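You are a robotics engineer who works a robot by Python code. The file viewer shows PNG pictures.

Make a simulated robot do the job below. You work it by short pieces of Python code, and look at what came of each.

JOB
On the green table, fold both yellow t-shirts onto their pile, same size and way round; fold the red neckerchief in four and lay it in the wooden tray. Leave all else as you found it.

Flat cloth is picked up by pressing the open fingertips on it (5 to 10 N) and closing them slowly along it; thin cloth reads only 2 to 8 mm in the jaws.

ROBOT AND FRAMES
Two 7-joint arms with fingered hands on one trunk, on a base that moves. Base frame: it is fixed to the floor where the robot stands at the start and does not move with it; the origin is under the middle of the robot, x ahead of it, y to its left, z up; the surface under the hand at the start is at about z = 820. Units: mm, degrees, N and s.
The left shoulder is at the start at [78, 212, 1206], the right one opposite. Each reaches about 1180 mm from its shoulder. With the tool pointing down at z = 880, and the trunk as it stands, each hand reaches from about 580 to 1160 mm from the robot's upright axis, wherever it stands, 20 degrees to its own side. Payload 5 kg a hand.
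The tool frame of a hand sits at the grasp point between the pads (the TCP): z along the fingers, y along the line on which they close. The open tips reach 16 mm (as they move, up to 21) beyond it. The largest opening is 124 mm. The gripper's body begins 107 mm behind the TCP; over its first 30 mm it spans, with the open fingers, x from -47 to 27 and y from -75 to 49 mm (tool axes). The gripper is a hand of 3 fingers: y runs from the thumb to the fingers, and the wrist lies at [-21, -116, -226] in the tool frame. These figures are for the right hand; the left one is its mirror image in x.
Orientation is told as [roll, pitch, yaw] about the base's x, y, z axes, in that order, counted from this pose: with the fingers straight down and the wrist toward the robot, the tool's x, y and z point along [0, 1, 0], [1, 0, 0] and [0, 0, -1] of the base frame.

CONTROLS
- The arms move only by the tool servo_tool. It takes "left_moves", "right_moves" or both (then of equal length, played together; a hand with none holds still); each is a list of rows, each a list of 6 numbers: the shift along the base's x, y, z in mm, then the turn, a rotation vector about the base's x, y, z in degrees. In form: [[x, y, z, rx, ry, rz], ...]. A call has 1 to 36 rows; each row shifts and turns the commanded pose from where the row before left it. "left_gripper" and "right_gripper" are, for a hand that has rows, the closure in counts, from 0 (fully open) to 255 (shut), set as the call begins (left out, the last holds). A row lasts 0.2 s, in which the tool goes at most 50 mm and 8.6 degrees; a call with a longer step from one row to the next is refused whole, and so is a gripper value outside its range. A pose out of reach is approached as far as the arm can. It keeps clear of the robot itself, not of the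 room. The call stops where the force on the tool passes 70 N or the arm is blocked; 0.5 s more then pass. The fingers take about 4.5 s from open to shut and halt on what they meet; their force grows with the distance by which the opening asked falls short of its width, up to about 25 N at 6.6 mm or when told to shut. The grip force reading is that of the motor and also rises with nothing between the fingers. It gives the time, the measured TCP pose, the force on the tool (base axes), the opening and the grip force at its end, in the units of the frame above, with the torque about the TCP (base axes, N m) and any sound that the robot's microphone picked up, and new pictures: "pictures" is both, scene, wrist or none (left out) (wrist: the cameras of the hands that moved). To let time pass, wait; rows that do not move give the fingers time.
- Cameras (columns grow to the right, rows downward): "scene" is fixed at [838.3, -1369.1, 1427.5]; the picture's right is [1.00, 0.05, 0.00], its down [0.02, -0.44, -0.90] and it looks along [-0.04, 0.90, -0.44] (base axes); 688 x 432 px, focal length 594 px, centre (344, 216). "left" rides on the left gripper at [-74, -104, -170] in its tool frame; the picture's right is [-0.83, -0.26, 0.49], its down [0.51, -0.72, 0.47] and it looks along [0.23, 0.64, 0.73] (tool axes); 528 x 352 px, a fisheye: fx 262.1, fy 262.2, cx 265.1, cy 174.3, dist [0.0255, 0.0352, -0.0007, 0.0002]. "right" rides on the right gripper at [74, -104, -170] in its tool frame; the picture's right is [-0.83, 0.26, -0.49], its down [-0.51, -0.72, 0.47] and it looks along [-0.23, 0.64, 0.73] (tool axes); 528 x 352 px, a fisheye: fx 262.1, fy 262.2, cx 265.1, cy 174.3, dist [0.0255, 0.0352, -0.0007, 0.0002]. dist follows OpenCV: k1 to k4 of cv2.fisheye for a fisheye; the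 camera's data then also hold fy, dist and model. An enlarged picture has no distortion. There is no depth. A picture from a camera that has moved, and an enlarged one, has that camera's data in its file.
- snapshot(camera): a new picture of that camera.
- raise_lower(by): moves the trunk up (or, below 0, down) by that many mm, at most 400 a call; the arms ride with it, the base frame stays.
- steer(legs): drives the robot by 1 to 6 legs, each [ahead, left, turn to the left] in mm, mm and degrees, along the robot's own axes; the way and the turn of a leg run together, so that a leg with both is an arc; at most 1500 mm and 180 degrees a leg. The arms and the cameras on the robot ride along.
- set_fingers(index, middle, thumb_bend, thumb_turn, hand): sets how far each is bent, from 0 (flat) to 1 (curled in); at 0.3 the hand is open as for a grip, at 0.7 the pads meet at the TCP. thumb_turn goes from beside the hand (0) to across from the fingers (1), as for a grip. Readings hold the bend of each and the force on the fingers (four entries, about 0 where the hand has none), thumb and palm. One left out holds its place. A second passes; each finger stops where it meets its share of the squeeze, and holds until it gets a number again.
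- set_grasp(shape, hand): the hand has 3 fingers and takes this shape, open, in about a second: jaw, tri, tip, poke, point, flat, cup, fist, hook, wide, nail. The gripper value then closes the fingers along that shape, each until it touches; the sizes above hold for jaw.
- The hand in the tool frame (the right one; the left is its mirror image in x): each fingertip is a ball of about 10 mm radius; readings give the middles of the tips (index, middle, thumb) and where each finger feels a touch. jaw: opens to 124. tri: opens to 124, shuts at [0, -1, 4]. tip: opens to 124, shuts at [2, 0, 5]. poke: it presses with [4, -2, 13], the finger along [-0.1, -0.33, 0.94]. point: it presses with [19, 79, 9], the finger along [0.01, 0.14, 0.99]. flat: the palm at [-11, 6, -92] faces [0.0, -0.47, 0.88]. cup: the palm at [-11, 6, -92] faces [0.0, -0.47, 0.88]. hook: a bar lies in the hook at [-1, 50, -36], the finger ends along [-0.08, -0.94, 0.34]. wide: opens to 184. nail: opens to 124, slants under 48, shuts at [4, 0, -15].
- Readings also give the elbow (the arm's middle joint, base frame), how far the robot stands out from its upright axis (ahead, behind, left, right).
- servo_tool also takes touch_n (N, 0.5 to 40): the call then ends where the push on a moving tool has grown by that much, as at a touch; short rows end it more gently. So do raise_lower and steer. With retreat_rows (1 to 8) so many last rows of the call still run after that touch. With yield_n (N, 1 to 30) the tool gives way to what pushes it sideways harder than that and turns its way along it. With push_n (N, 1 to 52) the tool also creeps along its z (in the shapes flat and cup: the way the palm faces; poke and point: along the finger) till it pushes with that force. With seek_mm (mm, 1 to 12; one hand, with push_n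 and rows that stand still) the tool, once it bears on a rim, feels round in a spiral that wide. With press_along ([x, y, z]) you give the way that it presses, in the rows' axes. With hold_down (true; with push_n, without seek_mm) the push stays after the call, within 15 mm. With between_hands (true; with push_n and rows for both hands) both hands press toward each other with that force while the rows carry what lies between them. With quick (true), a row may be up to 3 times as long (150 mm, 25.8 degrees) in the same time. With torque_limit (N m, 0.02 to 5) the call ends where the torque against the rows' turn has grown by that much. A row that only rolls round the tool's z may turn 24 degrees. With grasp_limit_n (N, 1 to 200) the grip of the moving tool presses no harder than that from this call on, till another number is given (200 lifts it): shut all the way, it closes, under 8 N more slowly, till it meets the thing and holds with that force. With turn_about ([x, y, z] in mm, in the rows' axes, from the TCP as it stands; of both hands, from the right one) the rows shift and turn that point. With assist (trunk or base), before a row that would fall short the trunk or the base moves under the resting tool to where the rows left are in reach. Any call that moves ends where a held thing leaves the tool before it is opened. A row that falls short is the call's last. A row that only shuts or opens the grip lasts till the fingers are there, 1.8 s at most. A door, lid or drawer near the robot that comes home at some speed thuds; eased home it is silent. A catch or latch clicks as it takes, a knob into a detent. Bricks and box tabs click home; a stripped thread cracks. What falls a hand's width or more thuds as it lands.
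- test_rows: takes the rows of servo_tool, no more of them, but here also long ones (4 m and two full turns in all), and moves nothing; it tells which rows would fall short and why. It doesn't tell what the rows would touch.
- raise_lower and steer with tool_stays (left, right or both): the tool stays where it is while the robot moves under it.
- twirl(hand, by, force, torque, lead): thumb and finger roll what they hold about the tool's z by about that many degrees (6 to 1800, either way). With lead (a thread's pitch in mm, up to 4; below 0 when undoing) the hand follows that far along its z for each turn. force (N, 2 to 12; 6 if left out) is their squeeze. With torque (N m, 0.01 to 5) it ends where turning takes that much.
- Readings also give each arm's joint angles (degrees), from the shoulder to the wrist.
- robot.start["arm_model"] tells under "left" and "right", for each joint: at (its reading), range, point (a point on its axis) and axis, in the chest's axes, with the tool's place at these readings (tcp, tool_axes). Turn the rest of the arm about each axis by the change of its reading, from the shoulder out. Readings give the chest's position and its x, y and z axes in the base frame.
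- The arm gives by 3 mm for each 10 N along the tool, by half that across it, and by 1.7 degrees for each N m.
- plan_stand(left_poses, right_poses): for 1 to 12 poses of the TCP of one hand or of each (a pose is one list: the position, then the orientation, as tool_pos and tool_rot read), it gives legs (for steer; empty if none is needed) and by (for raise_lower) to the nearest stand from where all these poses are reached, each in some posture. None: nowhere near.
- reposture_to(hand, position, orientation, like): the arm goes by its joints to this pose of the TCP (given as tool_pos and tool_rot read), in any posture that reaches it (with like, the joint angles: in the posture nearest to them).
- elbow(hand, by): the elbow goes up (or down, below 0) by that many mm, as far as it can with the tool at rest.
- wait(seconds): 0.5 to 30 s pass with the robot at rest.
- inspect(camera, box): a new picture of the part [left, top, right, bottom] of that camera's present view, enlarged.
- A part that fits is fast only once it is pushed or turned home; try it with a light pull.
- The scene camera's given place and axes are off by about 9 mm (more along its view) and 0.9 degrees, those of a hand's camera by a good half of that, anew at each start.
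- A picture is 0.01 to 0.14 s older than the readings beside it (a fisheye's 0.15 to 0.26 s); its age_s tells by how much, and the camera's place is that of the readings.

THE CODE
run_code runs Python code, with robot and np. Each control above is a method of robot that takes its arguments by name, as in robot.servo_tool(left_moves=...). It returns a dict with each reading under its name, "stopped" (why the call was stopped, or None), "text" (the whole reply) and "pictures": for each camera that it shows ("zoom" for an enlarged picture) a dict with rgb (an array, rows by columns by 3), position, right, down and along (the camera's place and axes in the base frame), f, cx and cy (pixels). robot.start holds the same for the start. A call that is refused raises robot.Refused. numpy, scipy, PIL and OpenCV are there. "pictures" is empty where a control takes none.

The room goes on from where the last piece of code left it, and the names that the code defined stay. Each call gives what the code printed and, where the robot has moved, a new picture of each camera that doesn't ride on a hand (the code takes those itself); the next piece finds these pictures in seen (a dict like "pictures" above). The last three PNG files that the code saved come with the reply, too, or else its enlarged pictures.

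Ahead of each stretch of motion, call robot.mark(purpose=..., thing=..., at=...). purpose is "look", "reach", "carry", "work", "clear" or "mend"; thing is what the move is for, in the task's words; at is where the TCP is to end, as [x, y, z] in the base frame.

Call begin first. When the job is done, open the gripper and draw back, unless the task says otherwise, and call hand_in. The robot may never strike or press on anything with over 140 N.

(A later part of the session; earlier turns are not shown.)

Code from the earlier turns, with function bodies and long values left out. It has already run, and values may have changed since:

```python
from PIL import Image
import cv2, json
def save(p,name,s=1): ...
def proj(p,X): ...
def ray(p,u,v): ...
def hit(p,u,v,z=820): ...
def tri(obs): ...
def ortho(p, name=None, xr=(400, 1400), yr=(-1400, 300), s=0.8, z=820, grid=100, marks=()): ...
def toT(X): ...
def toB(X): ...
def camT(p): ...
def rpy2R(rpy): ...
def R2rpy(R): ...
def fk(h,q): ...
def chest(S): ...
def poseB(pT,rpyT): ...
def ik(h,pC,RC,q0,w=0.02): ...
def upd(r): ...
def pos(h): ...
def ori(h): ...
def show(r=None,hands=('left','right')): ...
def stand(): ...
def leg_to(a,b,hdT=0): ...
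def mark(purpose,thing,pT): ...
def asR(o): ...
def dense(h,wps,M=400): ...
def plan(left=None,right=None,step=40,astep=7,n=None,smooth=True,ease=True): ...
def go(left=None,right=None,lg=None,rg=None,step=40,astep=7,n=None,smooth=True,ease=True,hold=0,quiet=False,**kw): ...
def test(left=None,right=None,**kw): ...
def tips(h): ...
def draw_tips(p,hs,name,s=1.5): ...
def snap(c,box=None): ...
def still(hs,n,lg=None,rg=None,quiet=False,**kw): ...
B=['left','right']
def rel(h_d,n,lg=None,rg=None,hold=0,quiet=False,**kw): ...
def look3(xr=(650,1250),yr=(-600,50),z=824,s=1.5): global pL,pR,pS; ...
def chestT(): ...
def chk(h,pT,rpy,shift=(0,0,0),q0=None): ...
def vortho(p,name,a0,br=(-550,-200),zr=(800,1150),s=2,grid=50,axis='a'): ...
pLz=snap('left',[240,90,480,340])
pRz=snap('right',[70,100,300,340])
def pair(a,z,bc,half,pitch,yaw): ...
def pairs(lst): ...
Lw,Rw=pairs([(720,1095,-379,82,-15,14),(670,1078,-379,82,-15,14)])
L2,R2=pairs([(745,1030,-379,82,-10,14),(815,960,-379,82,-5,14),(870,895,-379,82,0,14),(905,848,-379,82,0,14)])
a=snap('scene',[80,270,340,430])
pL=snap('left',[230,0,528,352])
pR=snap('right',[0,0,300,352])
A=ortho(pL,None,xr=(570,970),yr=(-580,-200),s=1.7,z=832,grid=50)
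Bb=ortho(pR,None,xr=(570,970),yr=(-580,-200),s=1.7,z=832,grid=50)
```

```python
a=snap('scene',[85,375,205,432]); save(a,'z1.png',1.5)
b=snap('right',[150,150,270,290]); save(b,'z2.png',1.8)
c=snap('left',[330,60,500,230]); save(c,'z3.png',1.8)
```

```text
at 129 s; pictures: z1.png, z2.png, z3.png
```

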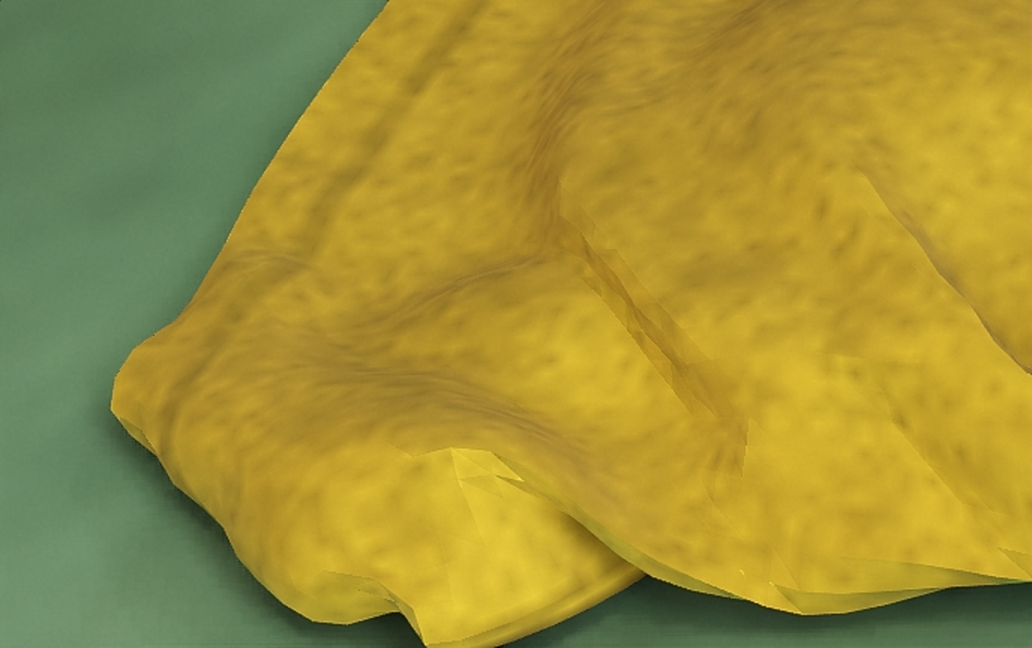

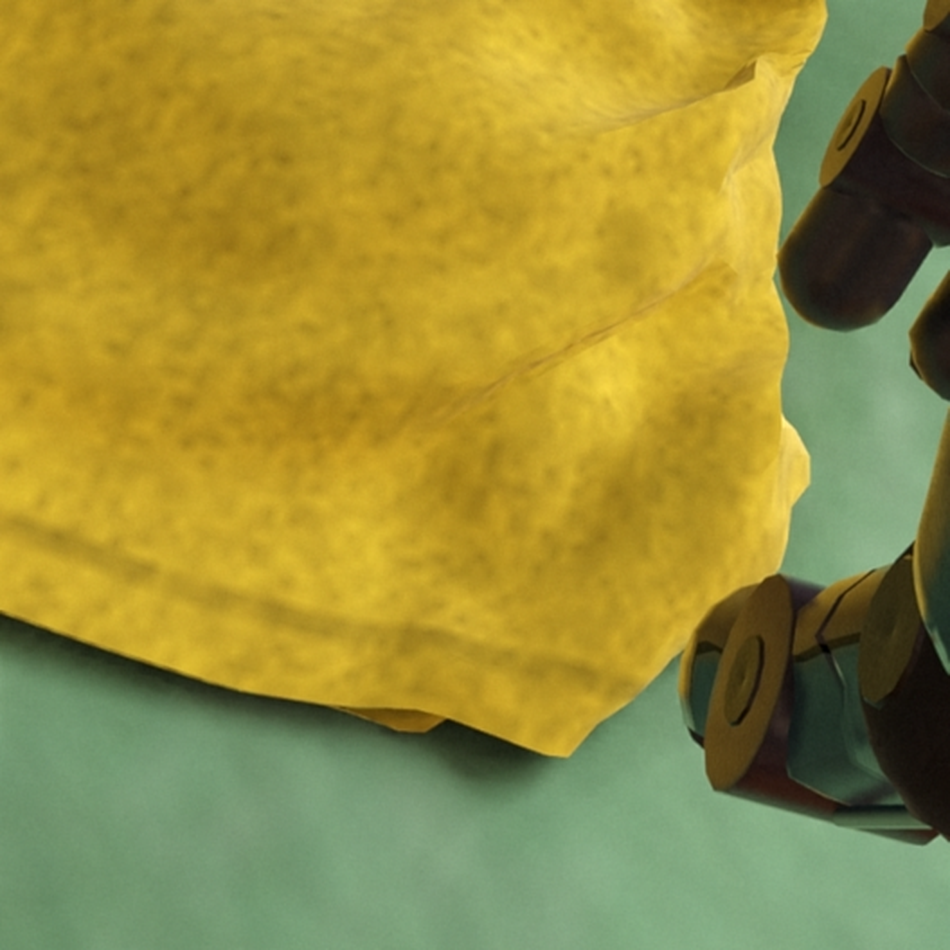

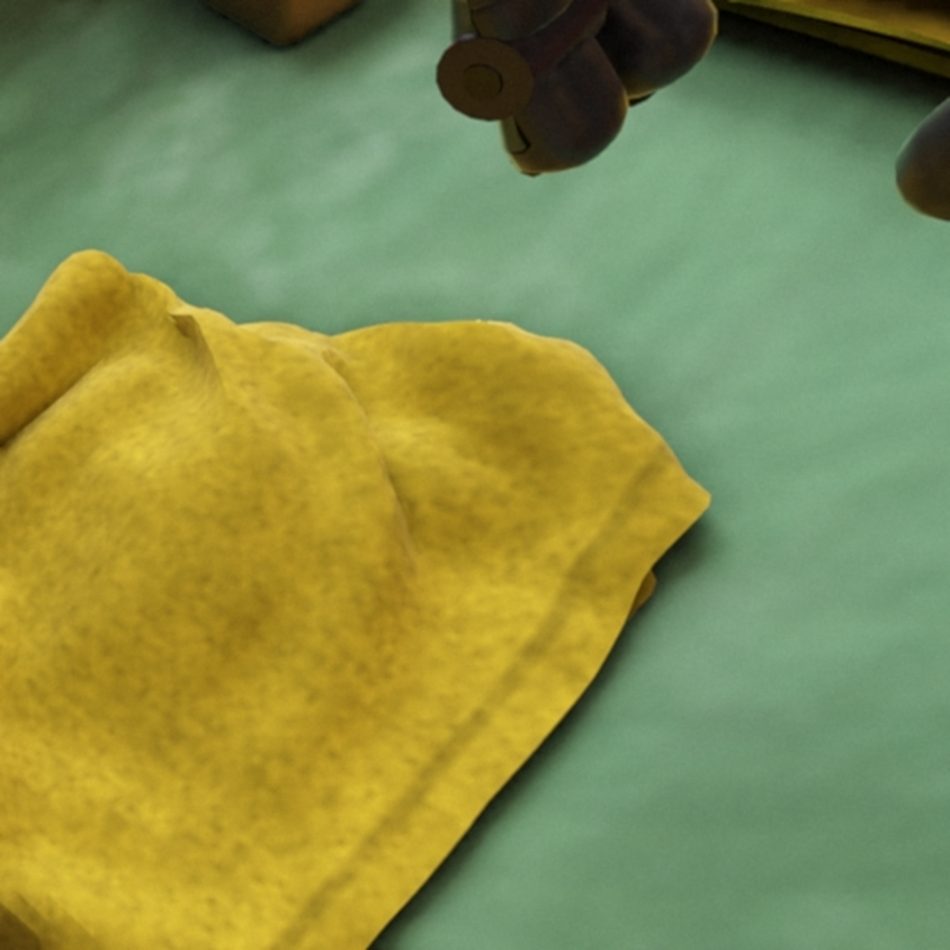

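```python
Lw=[[700,-315,880,0,0,-2],[693,-323,846,0,0,0]]; Rw=[[738,-505,880,0,0,14],[741,-503,846,0,0,14]]
go(Lw,Rw,step=25,quiet=True)
still(B,7,push_n=6)
r=rel({'left':[24,0,0],'right':[23,6,0]},7,lg=255,rg=255,hold=3,push_n=6,grasp_limit_n=12)
mark('mend','folded yellow t-shirt: open the half fold',[1090,-350,850])
r=go([[735,-320,900,0,-5,-3],[790,-315,985,0,-10,-8],[880,-315,1030,0,-10,-12]],[[775,-500,900,0,-5,12],[810,-500,985,0,-10,8],[870,-500,1030,0,-10,5]],step=25)
a=snap('scene',[100,130,420,430]); save(a,'z3.png',1.5)
pL=snap('left',[230,0,528,352]); pR=snap('right',[0,0,300,352]); save(pR,'z2.png',1.8); save(pL,'z1.png',1.8)
```

```text
t 132.1 stopped: None
  left [ 692.8 -323.   834.5] [-0.2 -0.1  0.1] F [0.1 0.4 5.8] w 38.5 gf 0.1 ff [0.1, 0.0, 0.1, 0.0, 0.1, 0.0] q [ 39.  53. -32. 122.  28. -73.  46.] el [ 242.  -17. 1008.]
  right [ 740.  -503.5  833.5] [-0.3 -0.4 13.7] F [ 1.1 -0.1  3.9] w 40.3 gf 0.1 ff [0.0, 0.0, 0.1, 0.0, 0.0, 0.0] q [ 69.  22. -68. 106.  20. -82.  58.] el [ 473. -959.  988.]
t 134.7 stopped: None
  left [ 716.6 -322.3  834.4] [-0.2  0.1  0.1] F [-2.   0.1  5.7] w 0.0 gf 12.1 ff [0.0, 0.1, 0.0, 0.1, 0.0, 0.0] q [ 41.  51. -32. 118.  29. -73.  44.] el [ 259.  -26. 1002.]
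  right [ 763.  -496.1  832.8] [-0.3 -0.4 13.7] F [0.2 0.2 4.6] w 0.0 gf 12.1 ff [0.0, 0.1, 0.1, 0.1, 0.5, 0.0] q [ 70.  20. -68. 102.  21. -80.  56.] el [ 481. -945.  991.]
t 138.1 stopped: None
  left [ 879.9 -315.7 1027.4] [  0.3 -10.2 -11.6] F [-0.1 -0.2 -0.5] w 0.0 gf 12.3 ff [0.0, 0.0, 0.1, 0.0, 0.1, 0.0] q [ 65.  46. -32. 105.  44. -71.  23.] el [ 383.  -53. 1058.]
  right [ 870.2 -500.7 1027.8] [ 0.1 -9.6  5.2] F [0.1 0.1 0.2] w 0.0 gf 12.2 ff [0.0, 0.1, 0.0, 0.1, 0.0, 0.0] q [ 83.  16. -60.  99.  22. -88.  57.] el [ 548. -913. 1077.]
at 139 s; pictures: scene, z3.png, z2.png, z1.png
```

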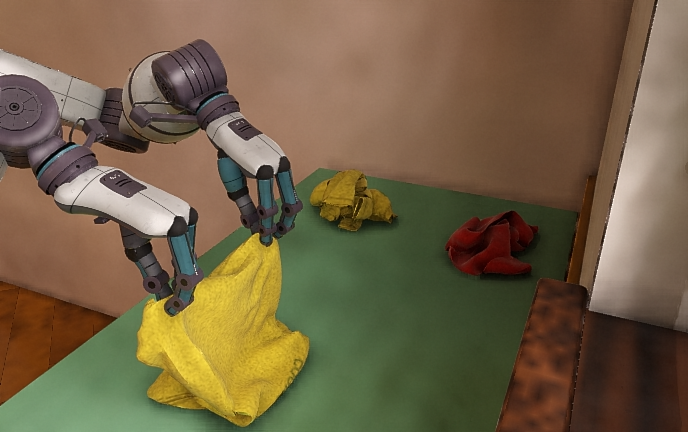

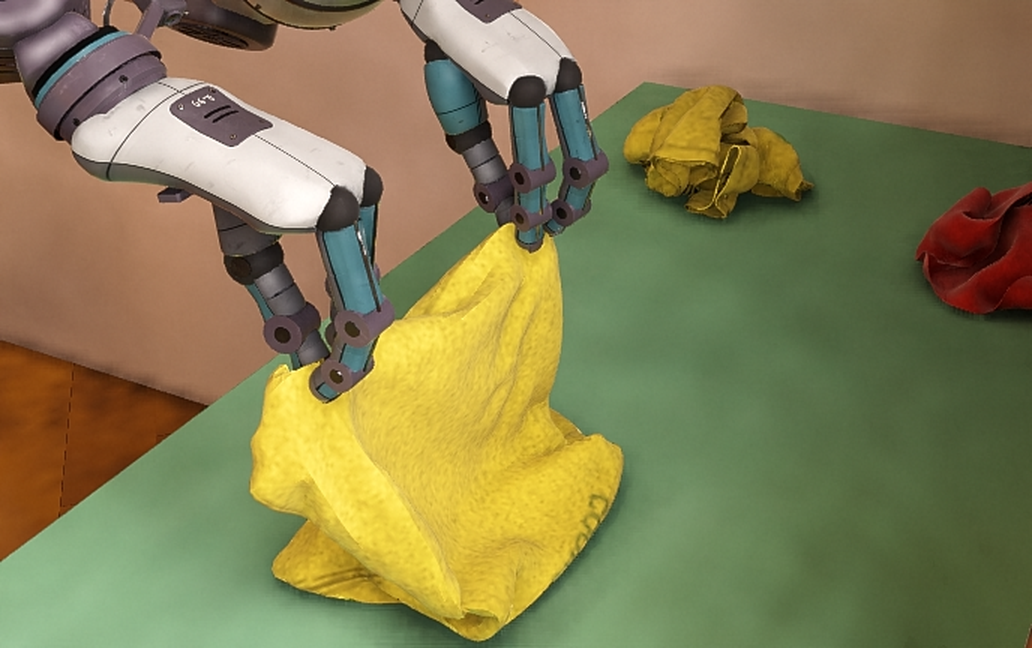

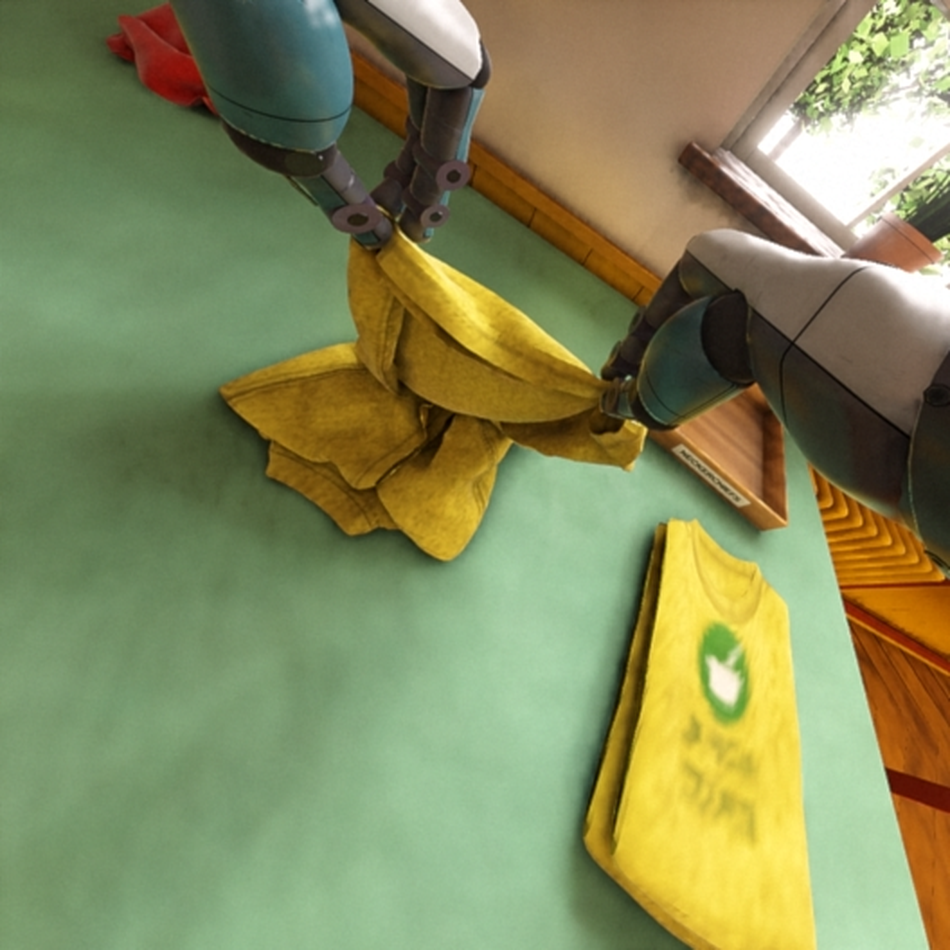

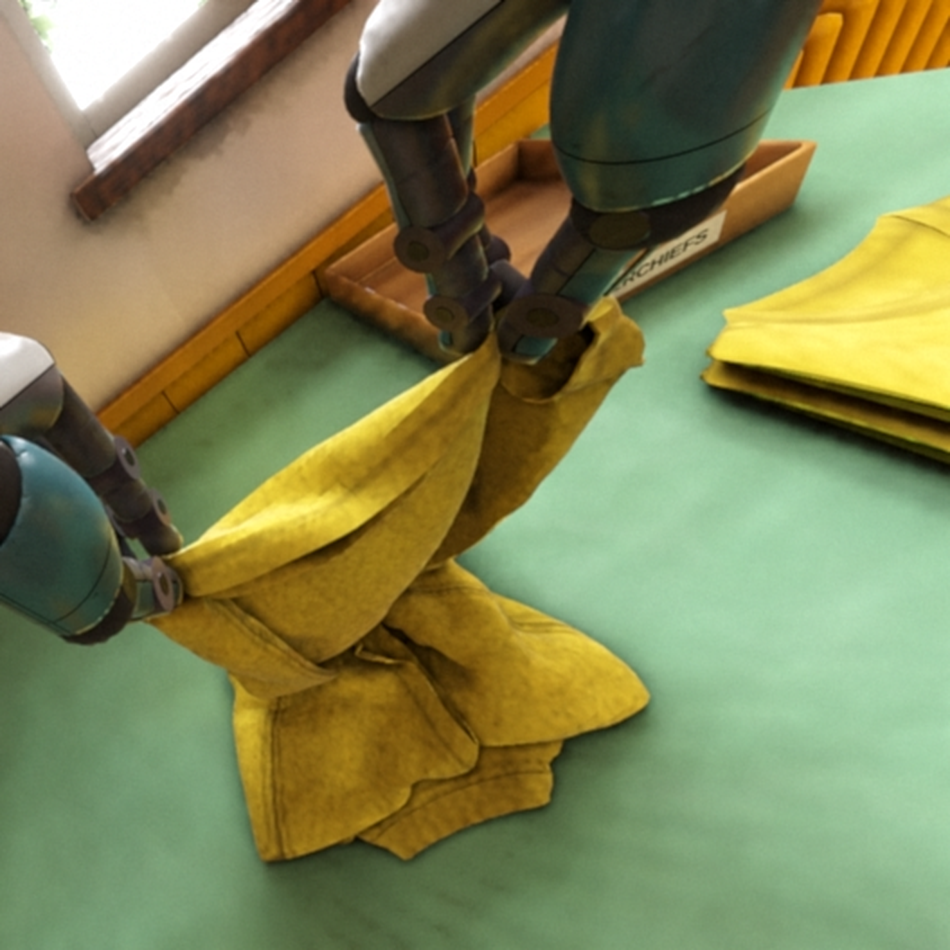

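```python
Lw=[[980,-320,1000,0,-12,-12],[1060,-332,930,0,-10,-12],[1115,-345,850,0,-8,-12]]
Rw=[[955,-503,1000,0,-12,2],[1025,-513,930,0,-10,-2],[1075,-524,850,0,-8,-5]]
L2=[[1136,-349,848,0,-8,-12],[1172,-356,848,0,-8,-12],[1180,-357,890,0,-8,-12]]
R2=[[1096,-526,848,0,-8,-5],[1135,-530,848,0,-8,-5],[1143,-531,890,0,-8,-5]]
test(Lw+L2,Rw+R2)
go(Lw,Rw,step=28)
go(L2,R2,step=8,lg=175,rg=175,quiet=True)
go([[1080,-300,980,0,-5,-8],[900,-260,1010,0,0,-8]],[[1060,-520,980,0,-5,0],[900,-530,1010,0,0,5]],step=42)
a=snap('scene',[170,260,520,432]); save(a,'z3.png',1.5)
pL=snap('left',[230,0,528,352]); pR=snap('right',[0,0,300,352])
A=ortho(pL,None,xr=(680,1250),yr=(-600,-180),s=1.6,z=828,grid=50)
Bb=ortho(pR,None,xr=(680,1250),yr=(-600,-180),s=1.6,z=828,grid=50)
Image.fromarray(np.hstack([A,Bb])).save('o1.png')
```

```text
left hand would fall short: row 10, 11 (row 10: the arm is stretched; short by 10.0 mm and 0.0 degrees; the last pose is in reach with the trunk moved by -50.0 mm; with assist the robot looks for a place from which the rows are in reach)
right hand would fall short: row 11 (row 11: the arm is stretched; short by 18.0 mm and 0.0 degrees; the last pose is in reach with the trunk moved by -50.0 mm; with assist the robot looks for a place from which the rows are in reach)
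left fingertips at the last pose, as now bent (base frame): [[960.0, -784.0, 886.0], [974.0, -763.0, 886.0], [948.0, -766.0, 884.0]]
right fingertips at the last pose, as now bent (base frame): [[868.0, -915.0, 885.0], [856.0, -935.0, 886.0], [848.0, -915.0, 883.0]]
t 141.7 stopped: None
  left [1115.2 -344.6  850.2] [ -0.2  -8.2 -12. ] F [-0.6 -0.3  0.4] w 0.0 gf 11.9 ff [0.1, 0.0, 0.0, 0.0, 0.0, 0.0] q [ 81.  19. -38.  42.  46. -46.  -5.] el [ 536. -251. 1078.]
  right [1074.7 -524.1  848.9] [-0.  -8.  -5.1] F [-0.3 -0.2 -0.3] w 0.0 gf 12.0 ff [0.1, 0.0, 0.1, 0.0, 0.1, 0.0] q [ 85.   1. -62.  45.  17. -58.  54.] el [ 564. -784. 1088.]
t 147.2 stopped: None
  left [ 899.7 -260.1 1010.1] [-0.  -0.1 -8.1] F [-0.2 -0.2 -0.1] w 38.5 gf 0.0 ff [0.0, 0.0, 0.0, 0.1, 0.1, 0.0] q [ 71.  46. -34.  94.  50. -77.  19.] el [ 406.  -56. 1082.]
  right [ 899.6 -529.3 1011.1] [-0.2  0.2  4.7] F [0.1 0.  0.1] w 38.9 gf 0.1 ff [0.0, 0.1, 0.0, 0.0, 0.0, 0.0] q [ 94.  20. -70.  90.  40. -84.  58.] el [ 572. -938. 1152.]
at 147 s; pictures: scene, z3.png, o1.png
```

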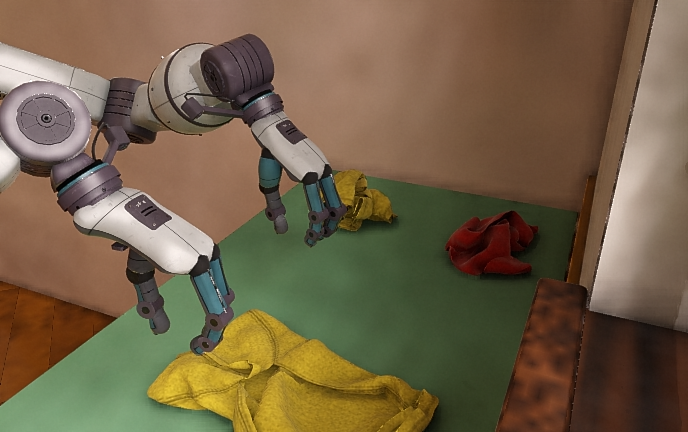

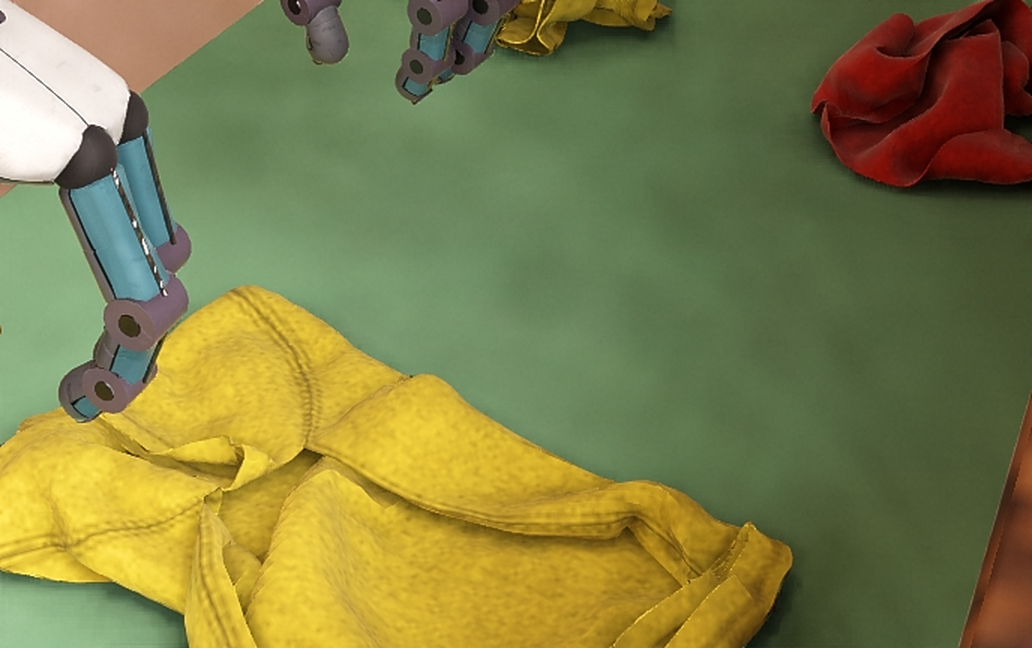

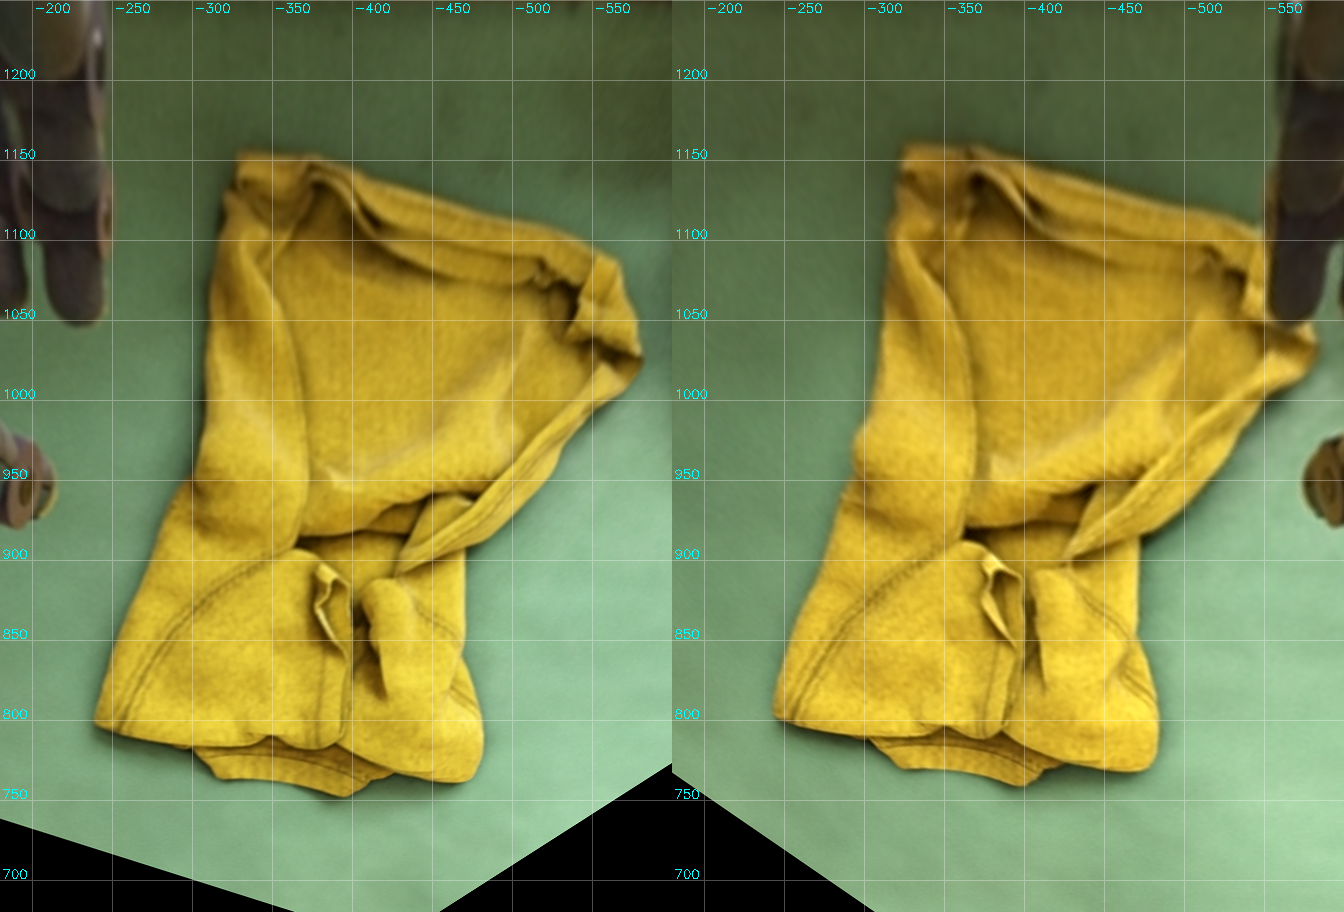

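```python
from scipy.ndimage import gaussian_filter, uniform_filter, median_filter
def gray(im): return im.astype(np.float32)[...,:2].mean(-1)
def hp(g,s1=0.7,s2=4): 
    l=np.log(g+8); return gaussian_filter(l,s1)-gaussian_filter(l,s2)
def shiftcam(p,d):
    q=dict(p); q['position']=p['position']+np.array(d); return q
def sweep(p1,p2,xr,yr,zs,s=1.0,win=5):
    C=[]
    for z in zs:
        a=hp(gray(ortho(p1,None,xr,yr,s,z,0))); b=hp(gray(ortho(p2,None,xr,yr,s,z,0)))
        ab=gaussian_filter(a*b,win); aa=gaussian_filter(a*a,win); bb=gaussian_filter(b*b,win)
        C.append(ab/np.sqrt(aa*bb+1e-12))
    return np.array(C)
def yellow(im):
    im=im.astype(int); return (im[...,0]>im[...,1]*0.95)&(im[...,2]<im[...,1]*0.62)&(im[...,1]>im[...,0]*0.55)&(im[...,0]>40)
def align(p1,p2,xr,yr,zs,mask=yellow,rng=8):
    bl=p2['position']-p1['position']; n=np.array([bl[1],-bl[0],0]); n/=np.linalg.norm(n)
    m=mask(ortho(p1,None,xr,yr,0.8,np.median(zs),0)); best=[]
    for d in np.arange(-rng,rng+0.1,1):
        C=sweep(p1,shiftcam(p2,n*d),xr,yr,zs,0.8,4); best.append((C.max(0)[m].mean(),d))
    sc,d=max(best); return shiftcam(p2,n*d),sc,d
def heightmap(p1,p2,xr,yr,zr,name,s=1.5,win=5,mask=yellow,rng=8,thr=0.4):
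    p2,sc,d=align(p1,p2,xr,yr,np.arange(zr[0],zr[1],3.),mask,rng); print('align',sc,d)
    zs=np.arange(zr[0],zr[1],1.5); C=sweep(p1,p2,xr,yr,zs,s,win); Hm=zs[C.argmax(0)]; q=C.max(0)
    Hm=median_filter(Hm,5)
    cc,rr=np.meshgrid(np.arange(Hm.shape[1]),np.arange(Hm.shape[0]))
    X=np.stack([xr[1]-rr/s,yr[1]-cc/s,Hm],-1); uv=proj(p1,X).astype(np.float32)
    tex=cv2.remap(p1['rgb'],uv[...,0],uv[...,1],cv2.INTER_CUBIC)
    col=cv2.applyColorMap(np.clip((Hm-zr[0])/(zr[1]-zr[0])*255,0,255).astype(np.uint8),cv2.COLORMAP_TURBO)[...,::-1].copy()
    col[(q<thr)|~mask(tex)]=0
    for im in (tex,col):
        for x in range(int(np.ceil(xr[0]/50))*50,xr[1],50):
            for y in range(int(np.ceil(yr[0]/50))*50,yr[1],50): cv2.drawMarker(im,(int((yr[1]-y)*s),int((xr[1]-x)*s)),(255,255,255),0,7)
            cv2.putText(im,str(x),(2,int((xr[1]-x)*s)),0,0.42,(0,255,255),1)
        for y in range(int(np.ceil(yr[0]/50))*50,yr[1],50): cv2.putText(im,str(y),(int((yr[1]-y)*s)-12,12),0,0.42,(0,255,255),1)
    Image.fromarray(np.hstack([tex,col])).save(name)
    return (lambda a,b:(float(Hm[int((xr[1]-a)*s),int((yr[1]-b)*s)]),round(float(q[int((xr[1]-a)*s),int((yr[1]-b)*s)]),2))),p2
def boxfor(c,pts,m=8):
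    p=snap(c); uv=proj(p,np.array(pts,float)); W,Hh=(688,432) if c=='scene' else (528,352)
    b=[max(0,uv[:,0].min()-m),max(0,uv[:,1].min()-m),min(W,uv[:,0].max()+m),min(Hh,uv[:,1].max()+m)]
    if b[3]-b[1]<8: b[1],b[3]=(Hh-8,Hh) if b[1]>Hh/2 else (0,8)
    if b[2]-b[0]<8: b[0],b[2]=(W-8,W) if b[0]>W/2 else (0,8)
    return b
def zoomat(c,xr,yr,zr=(820,860)):
    return snap(c,boxfor(c,[[x,y,z] for x in xr for y in yr for z in zr]))
xr,yr=(740,960),(-500,-220)
p1=zoomat('left',xr,yr); p2=zoomat('right',xr,yr); save(p1,'z1.png',1.8); save(p2,'z2.png',1.8)
Hf,p2a=heightmap(p1,p2,xr,yr,(810,880),'o1.png',s=2.4,win=6)
```

```text
align 0.8358708 6.0
at 147 s; pictures: z1.png, z2.png, o1.png
```

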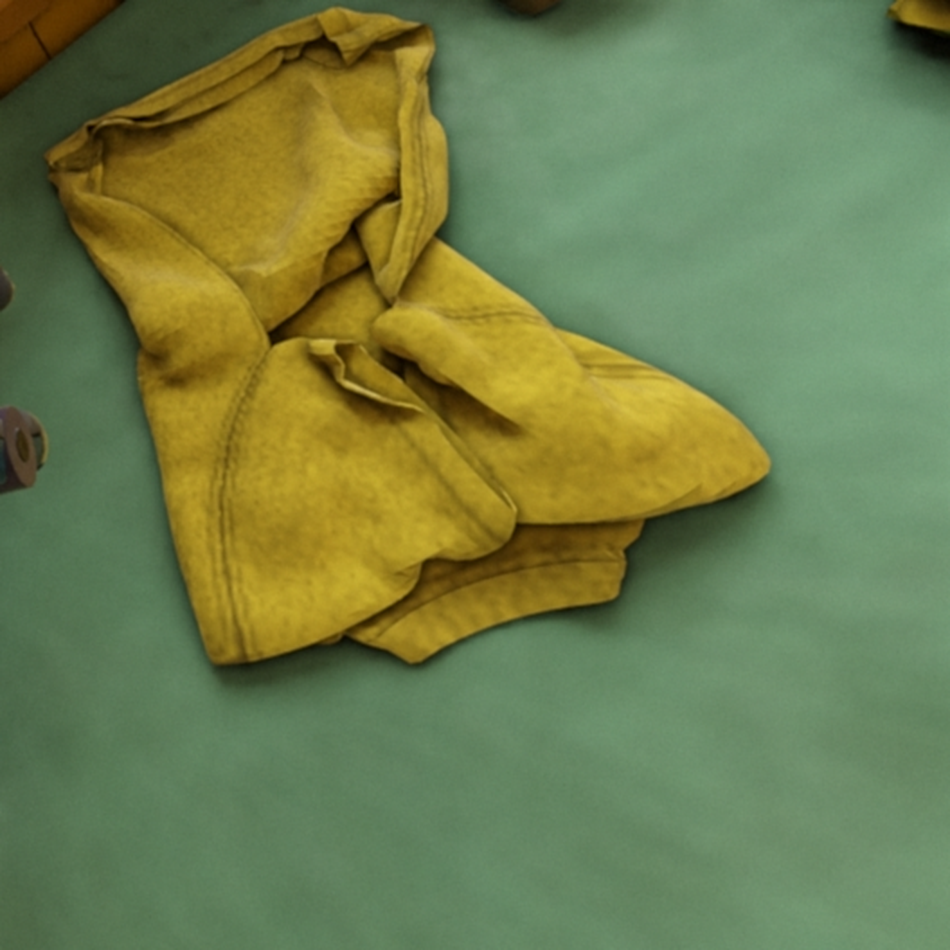

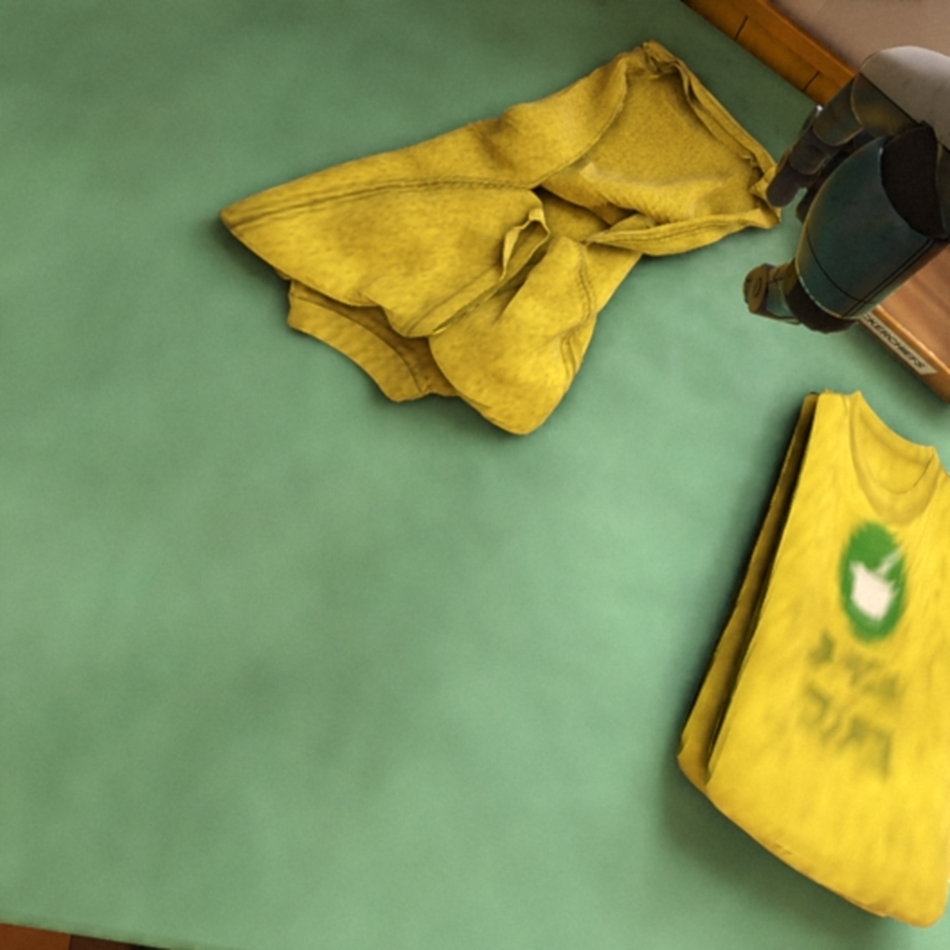

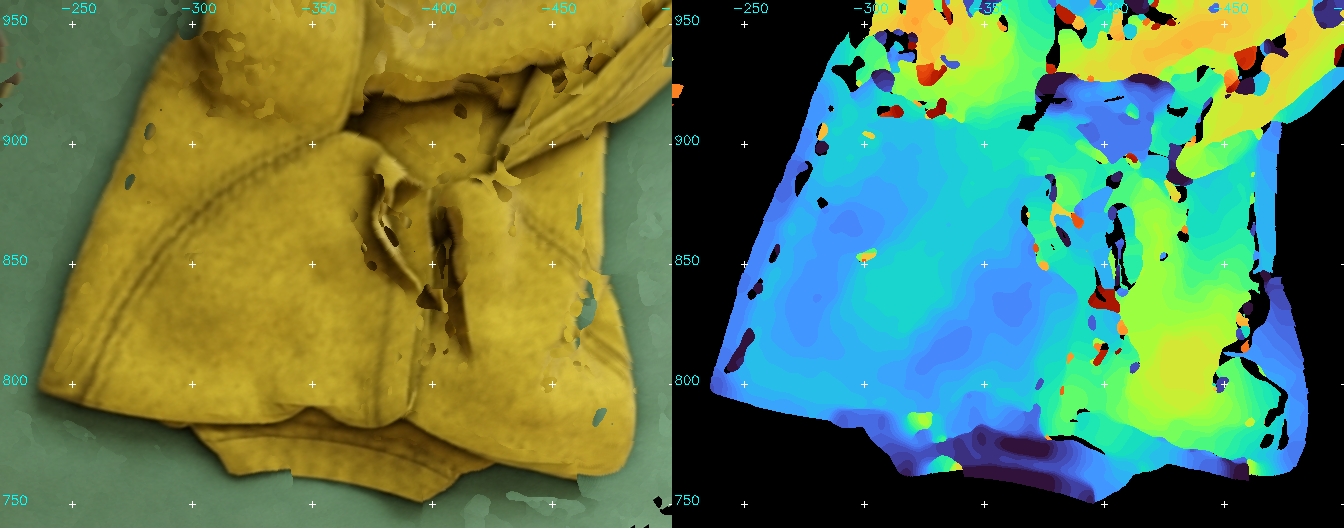

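```python
xr,yr=(920,1180),(-600,-280)
p3=zoomat('left',xr,yr); p4=zoomat('right',xr,yr); save(p3,'z1.png',1.8); save(p4,'z2.png',1.8)
Hg,_=heightmap(p3,p4,xr,yr,(810,880),'o1.png',s=2.1,win=6)
for q in [(870,-380),(850,-390),(830,-395),(800,-380),(790,-370),(830,-360),(810,-430),(860,-420),(770,-360),(900,-400)]: print(q,Hf(*q))
```

```text
align 0.76770395 6.0
(870, -380) (826.5, 0.6)
(850, -390) (831.0, 0.84)
(830, -395) (829.5, 0.55)
(800, -380) (834.0, 0.79)
(790, -370) (829.5, 0.59)
(830, -360) (822.0, 0.87)
(810, -430) (850.5, 0.84)
(860, -420) (844.5, 0.82)
(770, -360) (813.0, 0.75)
(900, -400) (820.5, 0.87)
at 147 s; pictures: z1.png, z2.png, o1.png
```

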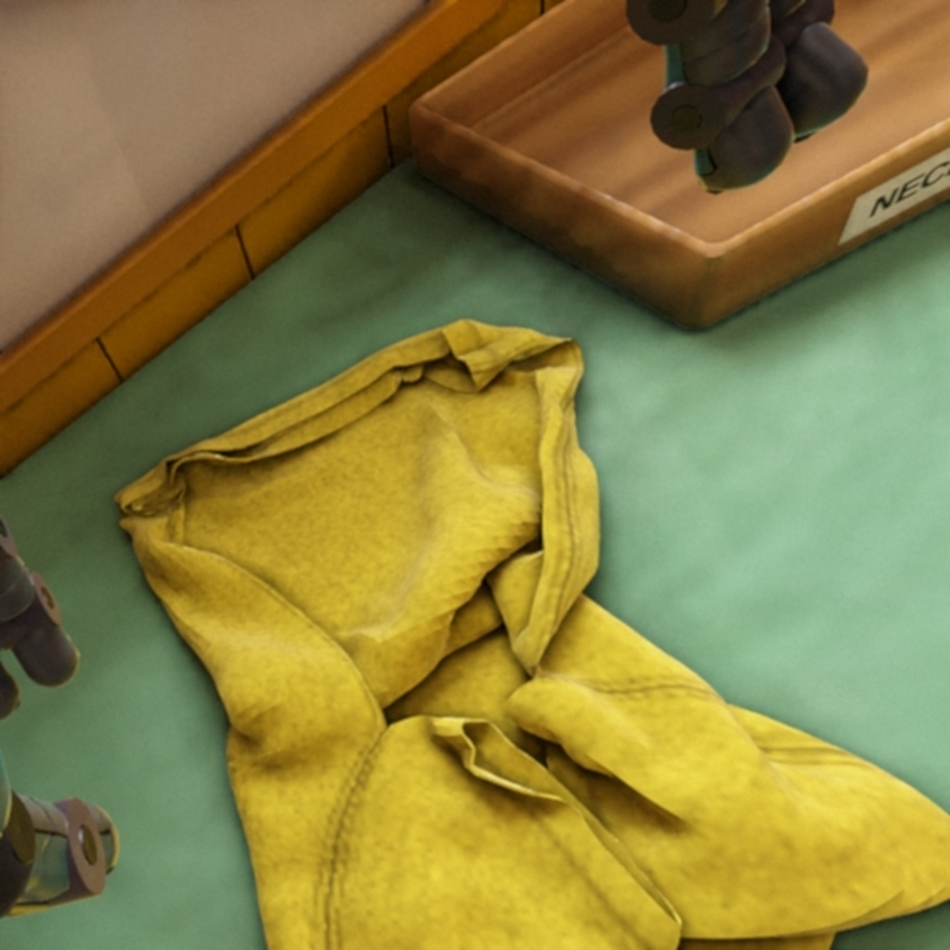

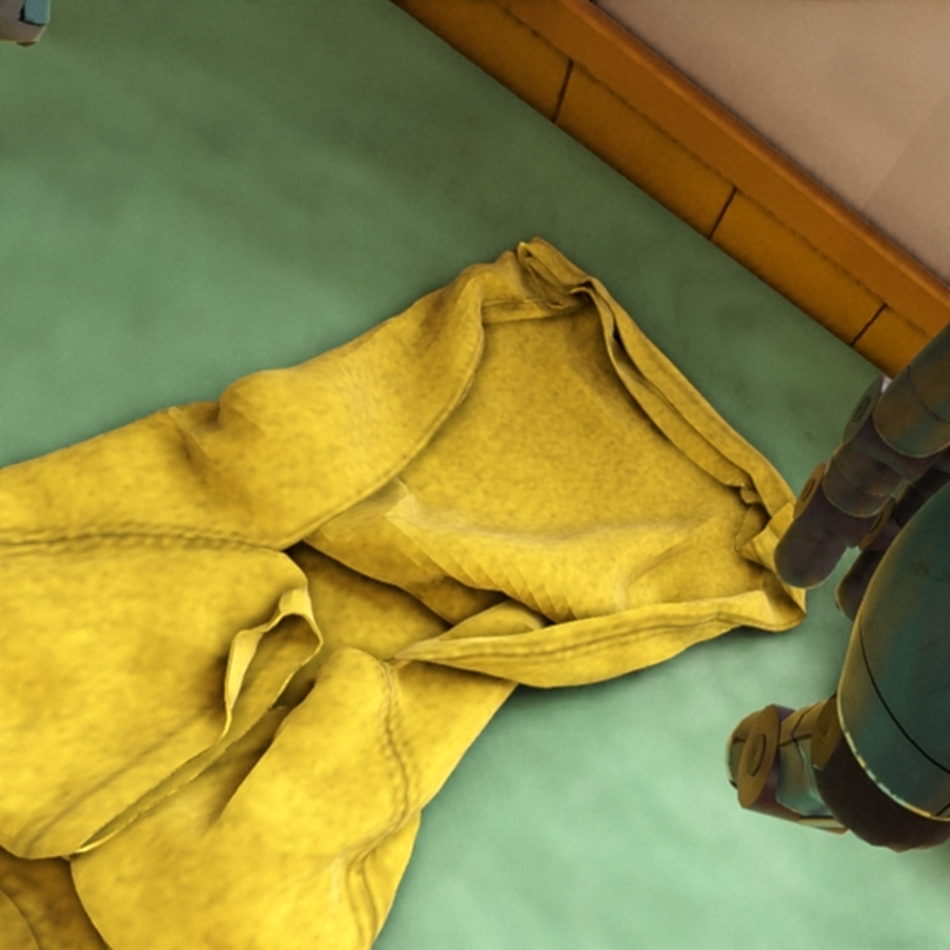

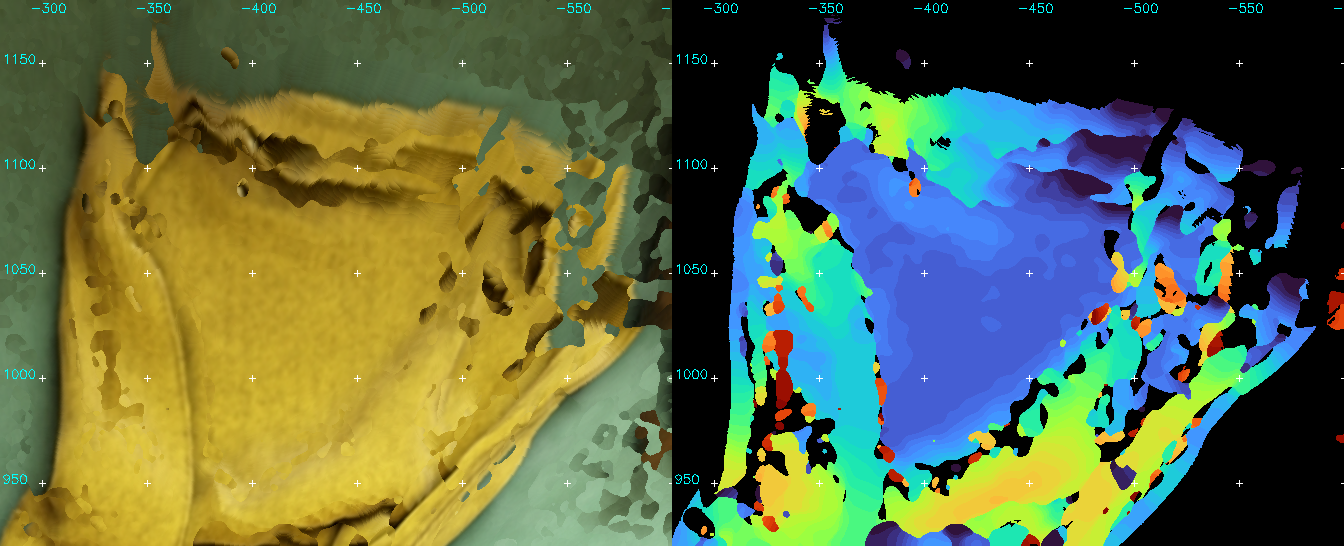

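```python
Rw=[[870,-480,940,0,0,60],[848,-432,880,0,0,90]]
test(None,Rw)
mark('mend','yellow t-shirt: open right sleeve',[825,-575,852])
go(None,Rw,rg=181,step=30,astep=7.5,quiet=True)
go(None,[[848,-431,840,0,0,90]],step=12)
p1=zoomat('left',(760,940),(-480,-340)); save(p1,'z1.png',1.5)
r=still(['right'],9,rg=255,grasp_limit_n=12)
go(None,[[847,-440,870,0,0,90],[844,-465,895,0,0,90]],step=18)
p1=zoomat('left',(740,960),(-520,-300)); save(p1,'z2.png',1.8)
```

```text
every row is in reach
right fingertips at the last pose, as now bent (base frame): [[628.0, -689.0, 874.0], [650.0, -698.0, 874.0], [613.0, -748.0, 876.0]]
t 152.4 stopped: None
  right [ 847.6 -430.6  840.4] [ 0.2  0.3 90.1] F [ 0.2 -0.2  0.1] w 36.0 gf 0.0 ff [0.0, 0.0, 0.1, 0.0, 0.1, 0.1] q [ 86.  10. -71.  64.  86. -63. -47.] el [ 561. -862. 1085.]
t 156.3 stopped: None
  right [ 847.6 -430.8  840.4] [ 0.2  0.3 90.1] F [ 0.1 -0.3  0.6] w 0.0 gf 12.0 ff [0.0, 0.0, 0.0, 0.0, 0.1, 0.0] q [ 86.  10. -71.  64.  86. -63. -47.] el [ 561. -863. 1085.]
t 157.8 stopped: None
  right [ 844.6 -465.4  895.6] [ 0.  0. 90.] F [ 0.3  0.1 -0.2] w 0.0 gf 11.9 ff [0.1, 0.0, 0.1, 0.0, 0.0, 0.0] q [ 88.  16. -70.  72.  88. -65. -44.] el [ 564. -906. 1107.]
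at 158 s; pictures: scene, z1.png, z2.png
```

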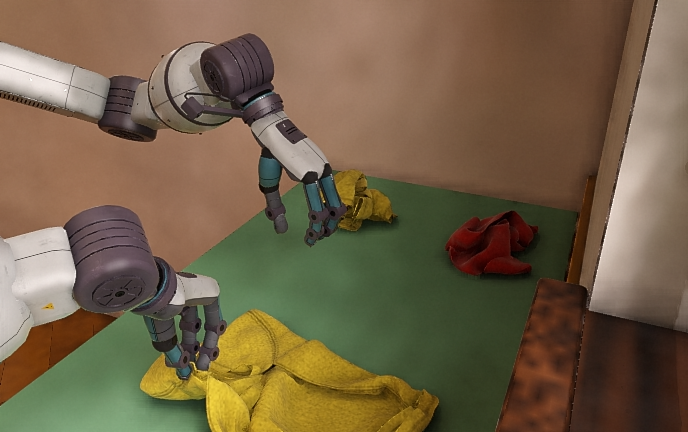

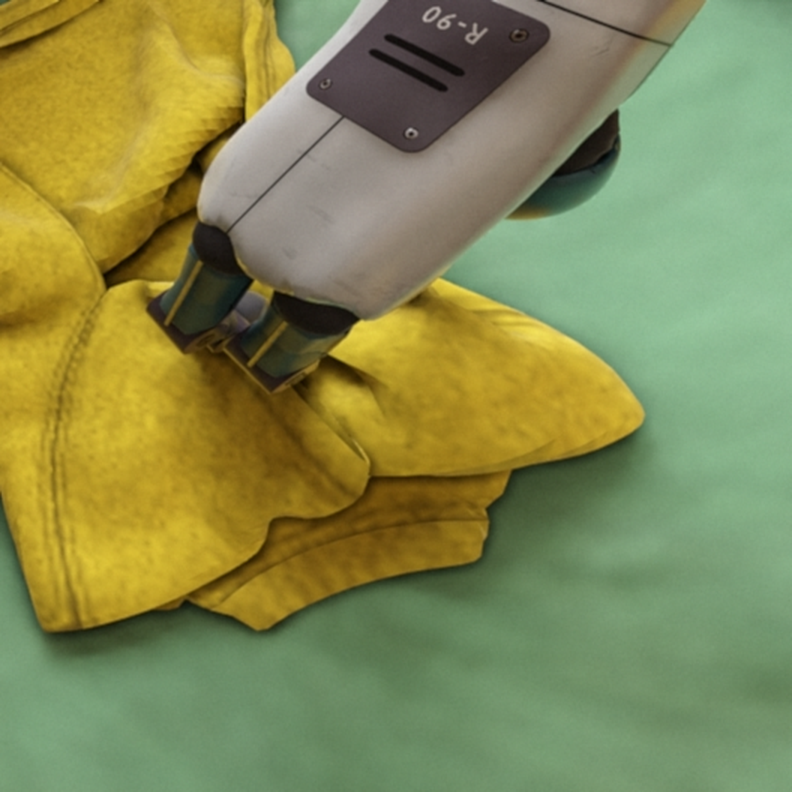

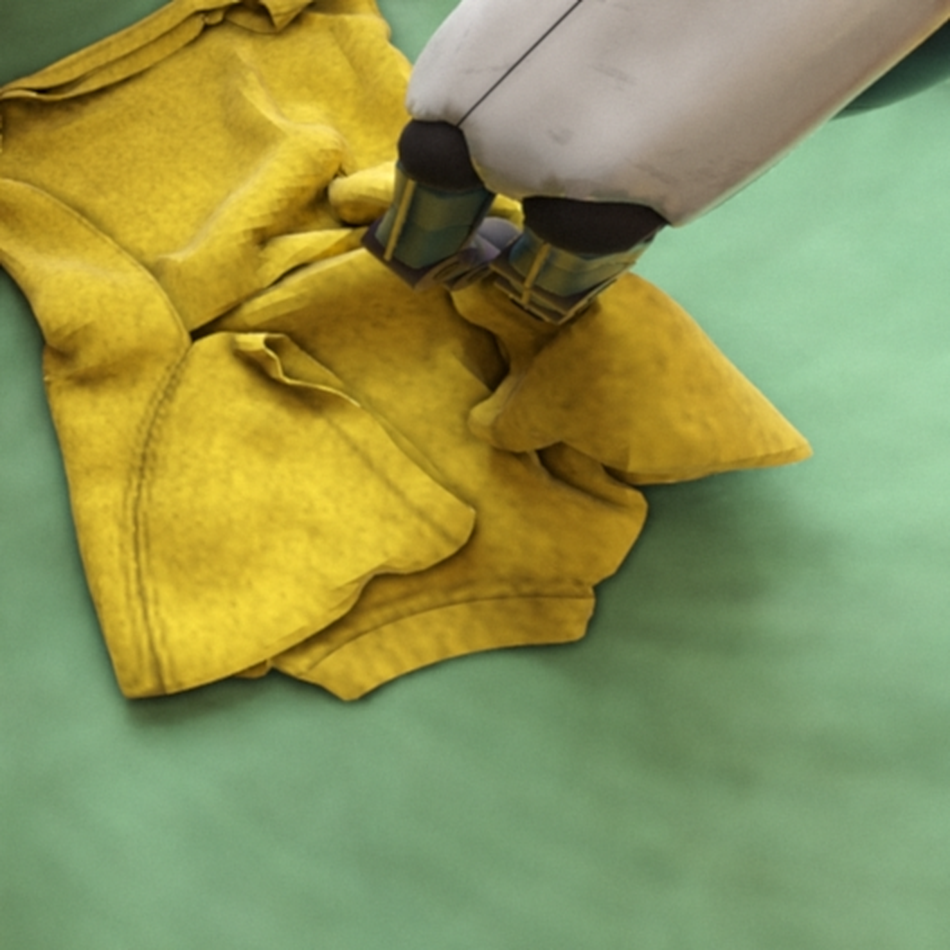

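```python
Rw=[[838,-520,905,0,0,85],[832,-570,885,0,0,80],[830,-590,862,0,0,80]]
Lw=[[890,-290,980,0,0,-35],[870,-335,930,0,0,-70],[860,-365,895,0,0,-90]]
go(Lw,Rw,step=25,astep=7.5,lg=178)
p1=snap('left'); save(p1,'z1.png',2); p2=snap('right'); save(p2,'z2.png',2)
a=snap('scene',[100,290,330,432]); save(a,'z3.png',1.5)
```

```text
t 161.8 stopped: None
  left [ 860.7 -365.4  894.3] [  0.1   0.3 -90. ] F [ 0.2 -0.1  0.1] w 38.9 gf 0.0 ff [0.0, 0.1, 0.0, 0.1, 0.0, 0.0] q [ 74.  35. -41.  73.  87. -87. -68.] el [ 460. -129. 1058.]
  right [ 830.6 -589.7  861.7] [ 0.  -0.2 80. ] F [0.4 0.3 0. ] w 0.0 gf 11.9 ff [0.1, 0.0, 0.0, 0.0, 0.0, 0.0] q [ 83.  30. -70.  83.  86. -60. -37.] el [  515. -1018.  1090.]
at 162 s; pictures: scene, z1.png, z2.png, z3.png
```

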